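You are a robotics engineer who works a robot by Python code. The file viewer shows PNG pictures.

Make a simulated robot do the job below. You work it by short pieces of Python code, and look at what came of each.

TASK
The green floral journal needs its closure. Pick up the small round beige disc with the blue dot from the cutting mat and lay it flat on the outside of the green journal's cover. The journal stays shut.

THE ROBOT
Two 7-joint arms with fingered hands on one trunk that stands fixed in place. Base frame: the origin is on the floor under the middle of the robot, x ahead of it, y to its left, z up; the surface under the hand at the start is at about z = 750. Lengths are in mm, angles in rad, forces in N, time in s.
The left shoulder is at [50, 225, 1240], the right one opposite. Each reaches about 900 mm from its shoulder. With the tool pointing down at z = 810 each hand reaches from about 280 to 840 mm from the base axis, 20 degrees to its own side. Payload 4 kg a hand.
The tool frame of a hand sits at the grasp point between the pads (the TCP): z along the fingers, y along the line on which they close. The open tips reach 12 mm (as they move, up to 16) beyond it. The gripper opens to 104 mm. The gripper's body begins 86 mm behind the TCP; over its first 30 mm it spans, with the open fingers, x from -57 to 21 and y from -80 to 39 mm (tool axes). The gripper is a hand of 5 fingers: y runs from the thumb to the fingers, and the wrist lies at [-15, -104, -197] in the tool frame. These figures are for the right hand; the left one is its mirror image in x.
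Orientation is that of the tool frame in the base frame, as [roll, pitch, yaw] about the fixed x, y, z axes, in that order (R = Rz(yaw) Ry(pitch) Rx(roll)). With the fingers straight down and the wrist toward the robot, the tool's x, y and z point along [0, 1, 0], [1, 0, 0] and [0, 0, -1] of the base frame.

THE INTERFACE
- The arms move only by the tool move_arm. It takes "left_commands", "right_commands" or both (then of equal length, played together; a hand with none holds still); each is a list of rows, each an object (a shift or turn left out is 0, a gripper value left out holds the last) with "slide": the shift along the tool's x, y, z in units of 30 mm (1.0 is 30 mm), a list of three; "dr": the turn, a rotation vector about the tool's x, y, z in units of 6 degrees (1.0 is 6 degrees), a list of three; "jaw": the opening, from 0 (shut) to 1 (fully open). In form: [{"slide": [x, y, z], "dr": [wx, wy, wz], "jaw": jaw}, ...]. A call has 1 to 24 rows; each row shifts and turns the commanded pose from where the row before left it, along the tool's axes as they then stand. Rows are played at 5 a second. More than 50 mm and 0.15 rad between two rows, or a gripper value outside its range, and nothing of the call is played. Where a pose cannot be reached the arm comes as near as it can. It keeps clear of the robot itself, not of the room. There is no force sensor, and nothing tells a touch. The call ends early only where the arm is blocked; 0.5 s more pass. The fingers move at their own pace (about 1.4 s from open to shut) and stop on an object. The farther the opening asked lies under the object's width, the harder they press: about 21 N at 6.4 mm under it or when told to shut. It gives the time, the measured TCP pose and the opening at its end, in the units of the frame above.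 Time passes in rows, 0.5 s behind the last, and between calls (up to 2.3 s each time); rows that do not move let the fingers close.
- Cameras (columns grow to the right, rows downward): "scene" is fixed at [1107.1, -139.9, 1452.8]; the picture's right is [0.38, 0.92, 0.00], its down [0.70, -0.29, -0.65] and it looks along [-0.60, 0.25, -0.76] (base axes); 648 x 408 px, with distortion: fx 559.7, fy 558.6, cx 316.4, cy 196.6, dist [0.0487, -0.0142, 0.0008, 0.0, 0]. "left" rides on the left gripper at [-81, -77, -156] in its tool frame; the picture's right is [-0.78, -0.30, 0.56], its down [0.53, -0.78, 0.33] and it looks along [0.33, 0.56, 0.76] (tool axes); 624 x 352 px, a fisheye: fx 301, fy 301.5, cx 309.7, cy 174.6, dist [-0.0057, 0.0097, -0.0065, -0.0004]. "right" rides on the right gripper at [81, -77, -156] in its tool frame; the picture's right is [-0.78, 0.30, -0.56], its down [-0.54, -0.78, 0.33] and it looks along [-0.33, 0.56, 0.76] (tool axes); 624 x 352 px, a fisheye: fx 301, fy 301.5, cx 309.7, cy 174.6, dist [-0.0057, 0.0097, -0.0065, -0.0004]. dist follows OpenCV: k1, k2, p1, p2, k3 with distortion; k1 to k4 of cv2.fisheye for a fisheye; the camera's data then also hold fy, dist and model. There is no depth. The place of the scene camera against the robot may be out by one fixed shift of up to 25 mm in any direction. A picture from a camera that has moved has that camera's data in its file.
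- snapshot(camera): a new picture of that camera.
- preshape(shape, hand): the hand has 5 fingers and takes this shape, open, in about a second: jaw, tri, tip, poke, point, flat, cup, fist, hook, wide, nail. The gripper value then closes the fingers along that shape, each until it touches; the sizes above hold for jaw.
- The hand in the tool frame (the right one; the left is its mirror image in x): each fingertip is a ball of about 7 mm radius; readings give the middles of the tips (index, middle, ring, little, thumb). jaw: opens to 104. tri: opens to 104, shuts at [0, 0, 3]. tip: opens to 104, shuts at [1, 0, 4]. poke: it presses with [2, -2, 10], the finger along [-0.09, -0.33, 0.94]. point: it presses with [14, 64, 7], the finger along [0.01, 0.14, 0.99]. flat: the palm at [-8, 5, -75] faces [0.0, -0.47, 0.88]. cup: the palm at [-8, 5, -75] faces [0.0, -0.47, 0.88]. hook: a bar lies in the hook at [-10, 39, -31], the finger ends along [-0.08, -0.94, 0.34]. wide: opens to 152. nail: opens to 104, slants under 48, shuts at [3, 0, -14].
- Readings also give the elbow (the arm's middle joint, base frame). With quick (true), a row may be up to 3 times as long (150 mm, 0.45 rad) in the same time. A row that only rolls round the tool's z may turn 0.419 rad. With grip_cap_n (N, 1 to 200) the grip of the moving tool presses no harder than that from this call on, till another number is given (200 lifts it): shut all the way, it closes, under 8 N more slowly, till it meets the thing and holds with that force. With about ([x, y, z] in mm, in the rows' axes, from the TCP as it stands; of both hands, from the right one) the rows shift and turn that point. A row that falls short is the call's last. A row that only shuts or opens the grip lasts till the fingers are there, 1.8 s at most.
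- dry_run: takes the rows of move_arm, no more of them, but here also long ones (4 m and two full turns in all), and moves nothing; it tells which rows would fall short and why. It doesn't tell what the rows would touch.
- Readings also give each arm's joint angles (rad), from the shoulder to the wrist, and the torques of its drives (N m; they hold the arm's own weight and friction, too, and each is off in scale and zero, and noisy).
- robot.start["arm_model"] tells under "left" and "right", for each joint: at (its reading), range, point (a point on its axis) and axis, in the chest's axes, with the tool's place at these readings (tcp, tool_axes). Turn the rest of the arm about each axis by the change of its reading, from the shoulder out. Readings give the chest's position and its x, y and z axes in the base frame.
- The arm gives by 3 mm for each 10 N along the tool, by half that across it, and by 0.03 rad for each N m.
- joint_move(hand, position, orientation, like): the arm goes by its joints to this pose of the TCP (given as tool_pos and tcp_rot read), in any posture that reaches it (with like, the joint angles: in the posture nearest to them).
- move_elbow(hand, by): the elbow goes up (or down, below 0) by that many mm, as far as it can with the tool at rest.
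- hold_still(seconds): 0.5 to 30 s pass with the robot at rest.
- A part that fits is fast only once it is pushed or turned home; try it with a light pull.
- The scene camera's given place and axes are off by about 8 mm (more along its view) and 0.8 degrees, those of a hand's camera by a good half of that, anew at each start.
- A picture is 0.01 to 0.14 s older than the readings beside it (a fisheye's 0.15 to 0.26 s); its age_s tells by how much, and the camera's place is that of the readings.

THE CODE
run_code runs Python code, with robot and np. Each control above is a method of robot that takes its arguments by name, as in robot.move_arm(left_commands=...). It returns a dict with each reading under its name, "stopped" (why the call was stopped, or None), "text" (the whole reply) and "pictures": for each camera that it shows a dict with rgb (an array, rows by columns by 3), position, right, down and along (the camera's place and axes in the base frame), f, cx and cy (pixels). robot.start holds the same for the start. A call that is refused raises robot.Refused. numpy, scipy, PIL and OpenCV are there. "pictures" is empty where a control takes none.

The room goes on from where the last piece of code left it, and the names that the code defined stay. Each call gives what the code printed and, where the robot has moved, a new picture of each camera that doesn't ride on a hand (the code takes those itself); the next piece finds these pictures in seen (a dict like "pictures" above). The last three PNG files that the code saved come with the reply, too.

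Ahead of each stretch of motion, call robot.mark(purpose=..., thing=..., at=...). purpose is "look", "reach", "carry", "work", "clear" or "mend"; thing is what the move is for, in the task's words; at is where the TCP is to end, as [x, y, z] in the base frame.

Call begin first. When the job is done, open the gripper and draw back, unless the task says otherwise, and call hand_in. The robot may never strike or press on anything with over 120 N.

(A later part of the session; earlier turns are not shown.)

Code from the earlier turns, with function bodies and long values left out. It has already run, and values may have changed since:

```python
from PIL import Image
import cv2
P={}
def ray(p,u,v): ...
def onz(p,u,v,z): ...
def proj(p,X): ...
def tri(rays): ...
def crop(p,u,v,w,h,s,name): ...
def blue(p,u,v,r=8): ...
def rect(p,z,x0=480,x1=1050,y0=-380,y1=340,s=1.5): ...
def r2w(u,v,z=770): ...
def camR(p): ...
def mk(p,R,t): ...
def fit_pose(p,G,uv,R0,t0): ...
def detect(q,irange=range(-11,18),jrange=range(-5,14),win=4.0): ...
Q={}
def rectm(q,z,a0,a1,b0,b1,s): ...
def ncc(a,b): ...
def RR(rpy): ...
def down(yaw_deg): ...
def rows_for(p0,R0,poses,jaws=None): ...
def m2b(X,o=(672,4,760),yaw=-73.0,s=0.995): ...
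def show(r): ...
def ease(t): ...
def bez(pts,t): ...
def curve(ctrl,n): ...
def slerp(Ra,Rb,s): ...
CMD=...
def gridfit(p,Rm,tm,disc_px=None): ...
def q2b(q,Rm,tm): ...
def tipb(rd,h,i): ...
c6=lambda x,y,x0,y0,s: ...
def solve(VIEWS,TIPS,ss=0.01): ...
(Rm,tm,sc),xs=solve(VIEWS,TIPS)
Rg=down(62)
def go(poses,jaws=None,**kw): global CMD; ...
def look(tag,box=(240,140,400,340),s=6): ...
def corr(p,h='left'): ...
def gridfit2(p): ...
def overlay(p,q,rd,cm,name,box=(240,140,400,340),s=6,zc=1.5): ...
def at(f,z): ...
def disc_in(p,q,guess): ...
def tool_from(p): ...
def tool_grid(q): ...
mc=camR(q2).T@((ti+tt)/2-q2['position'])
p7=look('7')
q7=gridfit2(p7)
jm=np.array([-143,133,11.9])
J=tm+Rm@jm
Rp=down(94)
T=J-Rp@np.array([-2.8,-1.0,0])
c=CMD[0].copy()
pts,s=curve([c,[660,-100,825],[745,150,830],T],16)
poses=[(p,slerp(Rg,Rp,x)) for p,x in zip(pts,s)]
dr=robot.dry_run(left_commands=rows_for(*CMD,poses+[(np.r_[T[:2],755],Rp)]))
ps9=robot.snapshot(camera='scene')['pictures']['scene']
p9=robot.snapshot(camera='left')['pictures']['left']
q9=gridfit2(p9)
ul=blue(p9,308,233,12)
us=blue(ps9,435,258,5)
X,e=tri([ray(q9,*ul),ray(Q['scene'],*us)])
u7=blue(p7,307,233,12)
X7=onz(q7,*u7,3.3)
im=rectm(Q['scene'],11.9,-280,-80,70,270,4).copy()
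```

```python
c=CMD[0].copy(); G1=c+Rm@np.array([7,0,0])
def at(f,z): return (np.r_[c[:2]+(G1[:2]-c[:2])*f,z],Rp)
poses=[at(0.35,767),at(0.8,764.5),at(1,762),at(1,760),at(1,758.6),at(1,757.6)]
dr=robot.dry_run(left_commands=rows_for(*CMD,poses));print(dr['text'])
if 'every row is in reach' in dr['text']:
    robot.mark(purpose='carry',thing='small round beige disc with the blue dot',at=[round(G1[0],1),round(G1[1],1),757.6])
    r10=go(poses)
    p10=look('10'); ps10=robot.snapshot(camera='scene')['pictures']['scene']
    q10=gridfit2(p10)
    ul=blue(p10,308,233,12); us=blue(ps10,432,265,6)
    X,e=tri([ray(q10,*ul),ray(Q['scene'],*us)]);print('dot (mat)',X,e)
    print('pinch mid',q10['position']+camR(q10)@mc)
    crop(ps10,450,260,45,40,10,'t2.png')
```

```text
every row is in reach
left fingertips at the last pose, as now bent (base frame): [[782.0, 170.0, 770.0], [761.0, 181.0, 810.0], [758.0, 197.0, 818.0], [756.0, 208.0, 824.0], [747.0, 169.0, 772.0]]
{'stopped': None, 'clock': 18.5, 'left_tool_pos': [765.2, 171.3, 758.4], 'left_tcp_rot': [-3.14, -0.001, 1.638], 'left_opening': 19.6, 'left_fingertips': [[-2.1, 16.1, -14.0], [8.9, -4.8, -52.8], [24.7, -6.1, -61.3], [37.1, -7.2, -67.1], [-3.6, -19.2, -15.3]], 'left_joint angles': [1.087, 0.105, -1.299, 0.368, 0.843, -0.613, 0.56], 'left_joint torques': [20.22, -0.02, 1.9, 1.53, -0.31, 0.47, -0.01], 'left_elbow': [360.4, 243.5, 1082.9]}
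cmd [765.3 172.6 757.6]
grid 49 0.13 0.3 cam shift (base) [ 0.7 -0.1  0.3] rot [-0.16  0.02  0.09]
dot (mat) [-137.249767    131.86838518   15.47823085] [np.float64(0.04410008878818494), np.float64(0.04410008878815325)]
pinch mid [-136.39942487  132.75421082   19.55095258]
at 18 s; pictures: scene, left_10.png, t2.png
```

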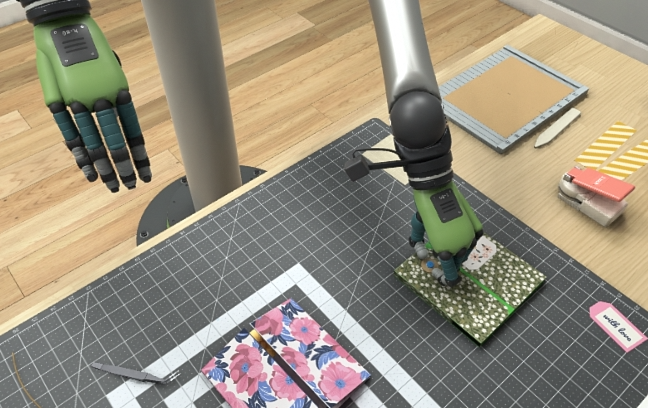

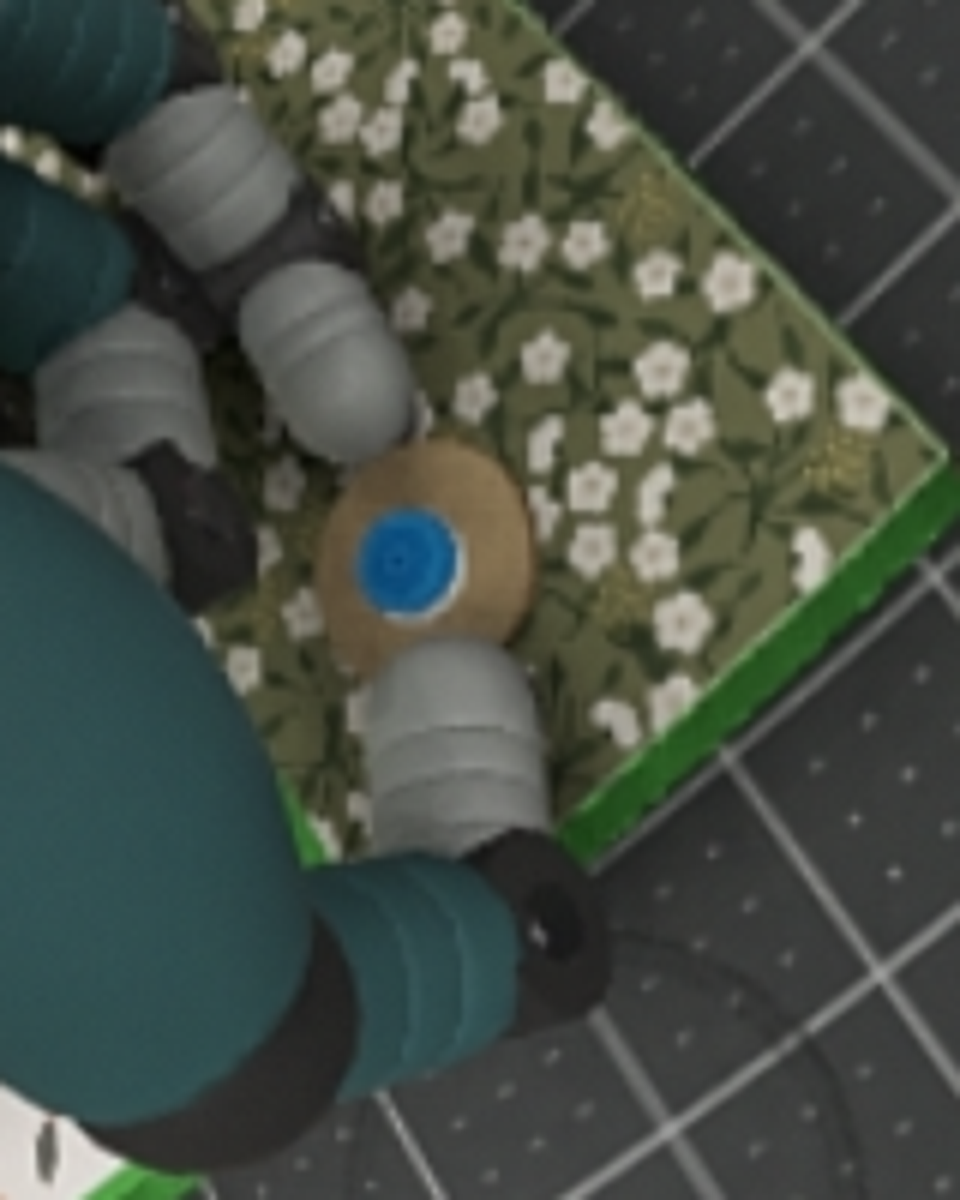

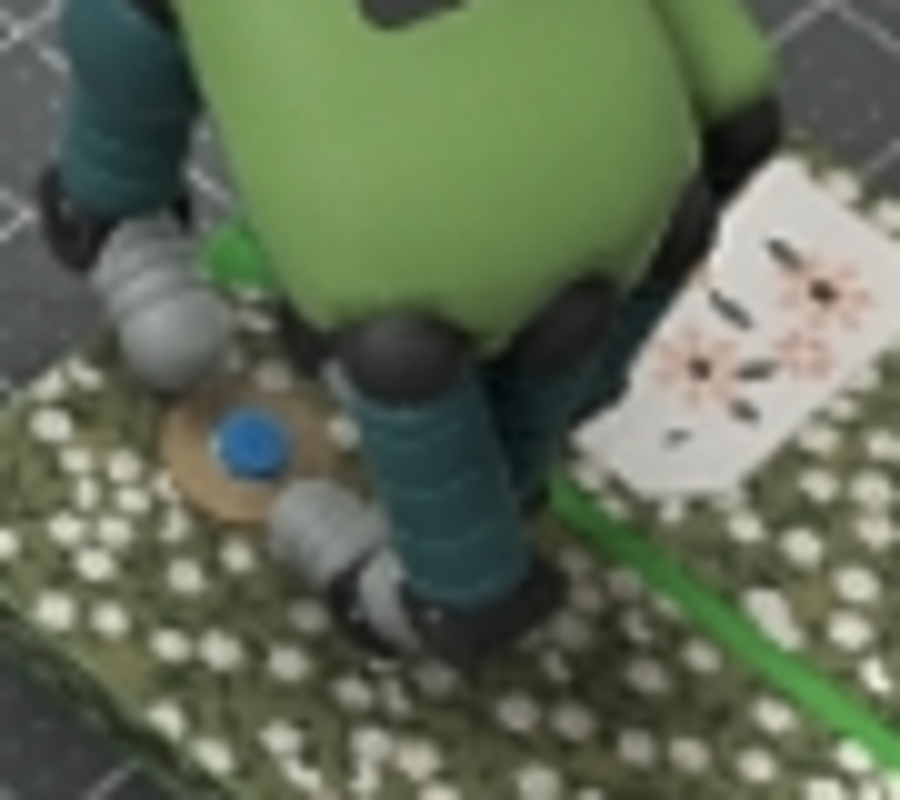

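```python
robot.mark(purpose='clear',thing='small round beige disc with the blue dot',at=[700,200,900])
c=CMD[0].copy()
r11=go([(c,Rp),(c,Rp),(c+[0,0,0.4],Rp),(c+[0,0,1.0],Rp)],[22/104,28/104,34/104,40/104])
p11=look('11'); ps11=robot.snapshot(camera='scene')['pictures']['scene']
q11=gridfit2(p11)
X,e=tri([ray(q11,*blue(p11,308,233,14)),ray(Q['scene'],*blue(ps11,431,264,6))]);print('dot (mat)',X,e)
```

```text
{'stopped': None, 'clock': 20.4, 'left_tool_pos': [766.1, 173.2, 757.7], 'left_tcp_rot': [3.141, -0.003, 1.638], 'left_opening': 42.4, 'left_fingertips': [[-1.2, 28.4, -14.2], [8.3, -3.8, -47.9], [24.9, -6.0, -55.6], [35.8, -7.8, -63.0], [-1.6, -27.8, -14.4]], 'left_joint angles': [1.086, 0.117, -1.304, 0.393, 0.831, -0.618, 0.581], 'left_joint torques': [20.22, -1.41, 2.55, 1.84, -0.14, 0.26, -0.04], 'left_elbow': [362.2, 247.1, 1081.9]}
cmd [765.3 172.6 758.6]
grid 49 0.13 0.29 cam shift (base) [0.8 0.6 1.1] rot [-0.04 -0.04 -0.04]
dot (mat) [-137.72108094  132.36908162   15.34639558] [np.float64(0.13874357345118504), np.float64(0.1387435734511642)]
at 20 s; pictures: scene, left_11.png
```

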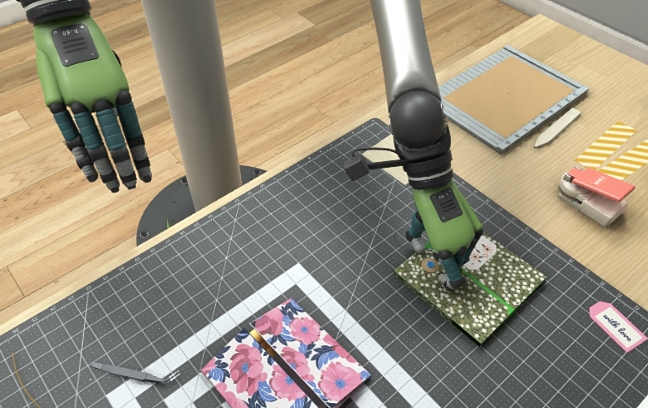

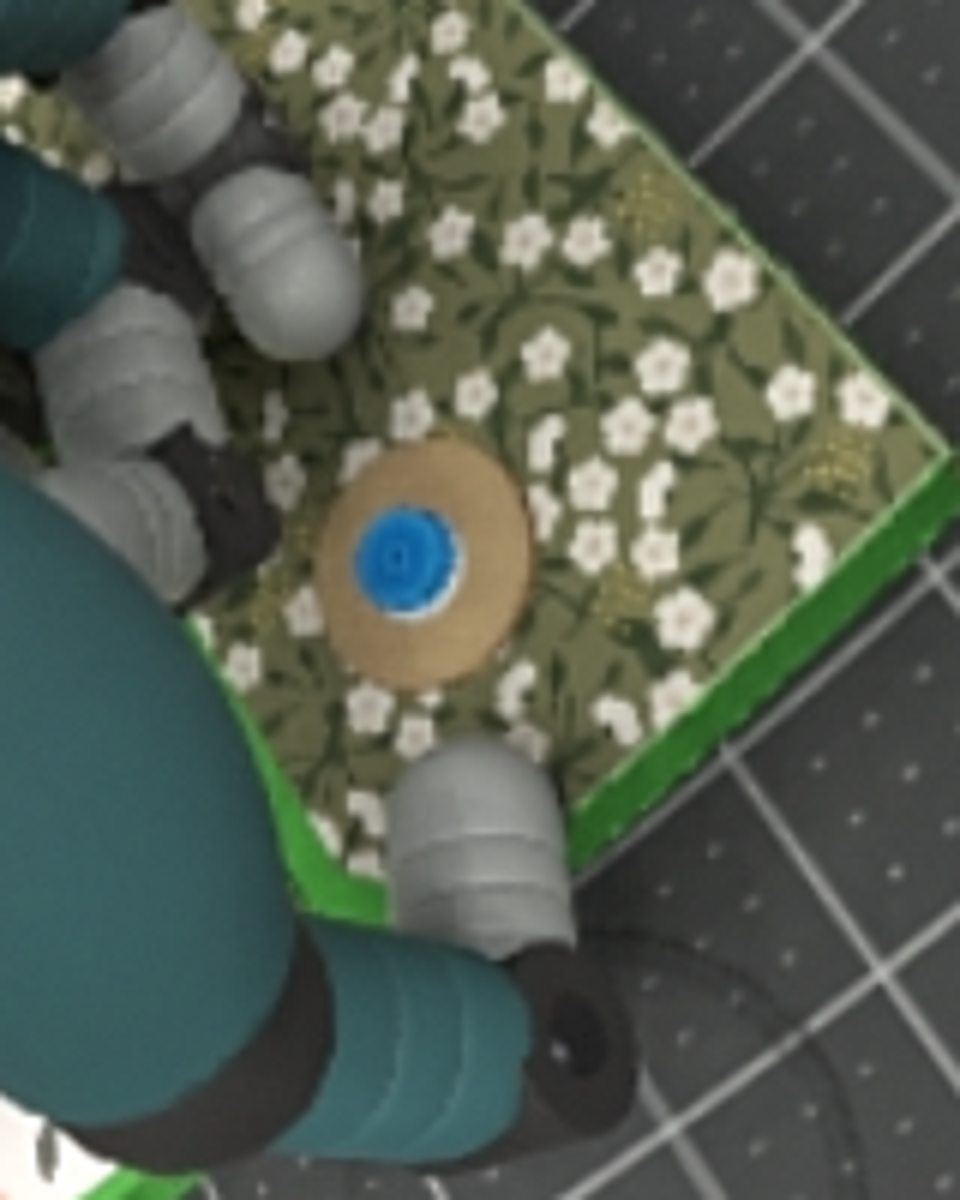

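```python
c=CMD[0].copy()
E=np.array([690,195,900.])
path=[(0,762),(0,769),(0,781),(0.06,799),(0.2,822),(0.42,848),(0.66,872),(0.86,889),(0.97,898),(1,900)]
poses=[(np.r_[c[:2]+(E[:2]-c[:2])*f,z],Rp) for f,z in path]
jaws=[None,None,None,0.48,0.6,0.72,0.84,0.94,1,1]
robot.mark(purpose='clear',thing='small round beige disc with the blue dot',at=E.tolist())
r12=go(poses,jaws)
```

```text
{'stopped': None, 'clock': 22.9, 'left_tool_pos': [688.8, 194.8, 897.7], 'left_tcp_rot': [-3.14, -0.003, 1.638], 'left_opening': 99.8, 'left_fingertips': [[-1.0, 54.2, 4.0], [8.9, -4.2, -47.6], [25.2, -7.7, -55.0], [36.4, -7.3, -62.1], [0.5, -59.2, 2.4]], 'left_joint angles': [1.166, 0.604, -1.337, 1.361, 0.737, -1.077, 0.948], 'left_joint torques': [19.69, 0.29, 7.67, 1.73, -0.48, 0.41, -0.03], 'left_elbow': [325.3, 408.2, 1125.7]}
cmd [690. 195. 900.]
at 23 s; pictures: scene
```

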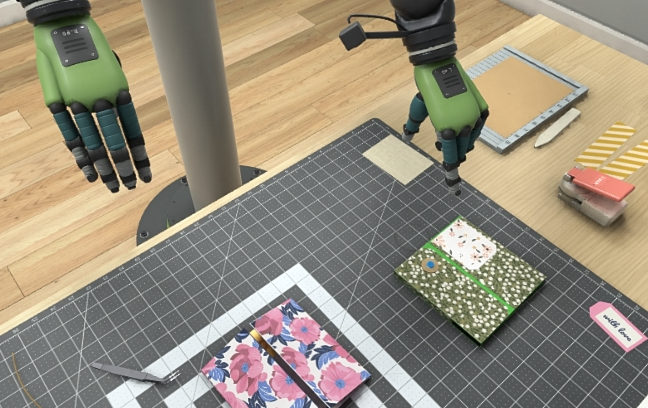

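```python
pf=robot.snapshot(camera='left')['pictures']['left']; psf=robot.snapshot(camera='scene')['pictures']['scene']; prf=robot.snapshot(camera='right')['pictures']['right']
qf=gridfit2(pf)
g=np.array([-137.7,132.4,15.3])
obs=[]
for p,q in ((pf,qf),(psf,Q['scene']),(prf,Q['right'])):
    u=proj(q,g)[0]; obs.append(ray(q,*blue(p,int(round(u[0])),int(round(u[1])),8)))
print('dot (mat)',tri(obs))
Image.fromarray(np.hstack([rectm(Q['scene'],11.9,-280,-80,70,270,3),rectm(dict(Q['scene'],rgb=psf['rgb']),11.9,-280,-80,70,270,3)])).save('t.png')
Image.fromarray(pf['rgb']).resize((1248,704),Image.LANCZOS).save('t2.png')
Image.fromarray(np.vstack([P['right']['rgb'],prf['rgb']])).save('t3.png')
```

```text
grid 107 0.13 0.49 cam shift (base) [ 0.9 -1.3 -0.8] rot [0.15 0.12 0.07]
dot (mat) (array([-137.74472363,  132.30615359,   15.4357121 ]), [np.float64(0.08812117402131207), np.float64(0.06196718216964411), np.float64(0.030392802258390198)])
at 23 s; pictures: t.png, t2.png, t3.png
```

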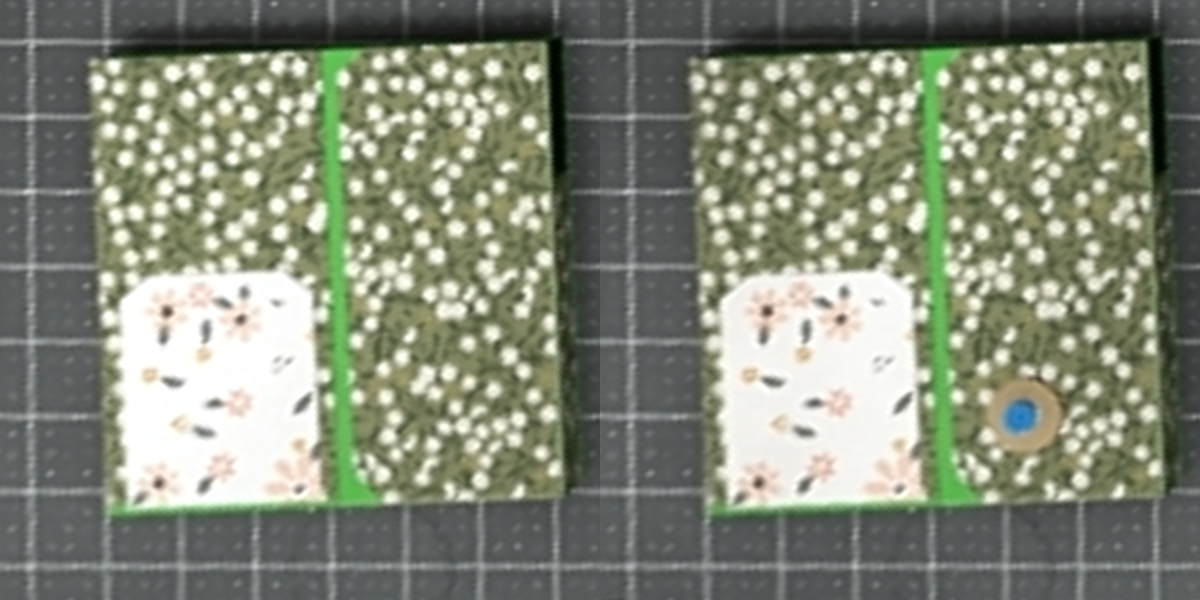

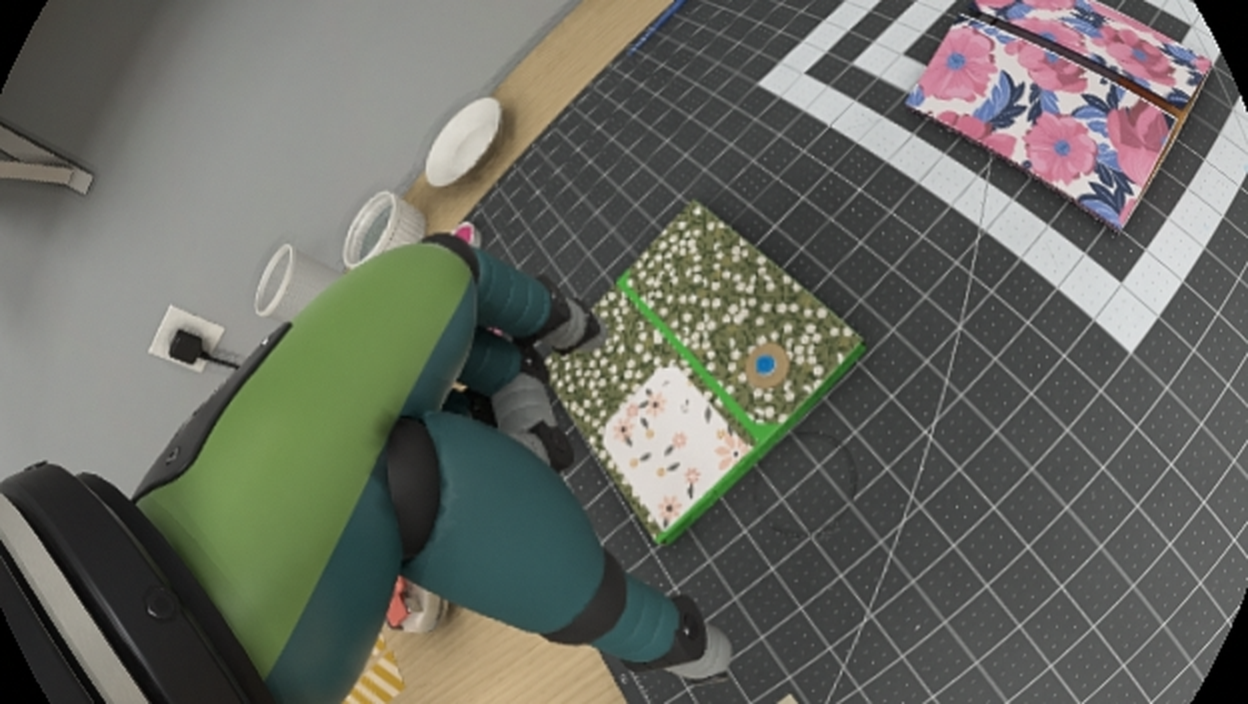

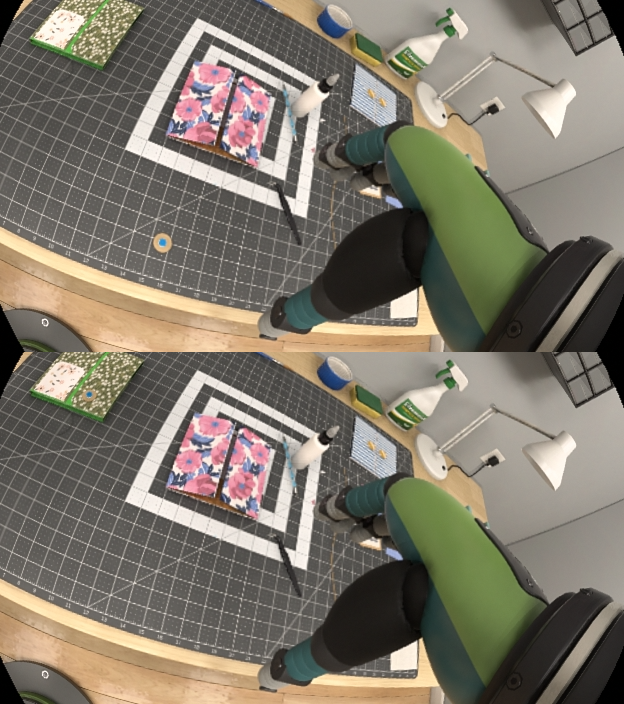

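Request:
hand_in()

```text
Handed in.
```

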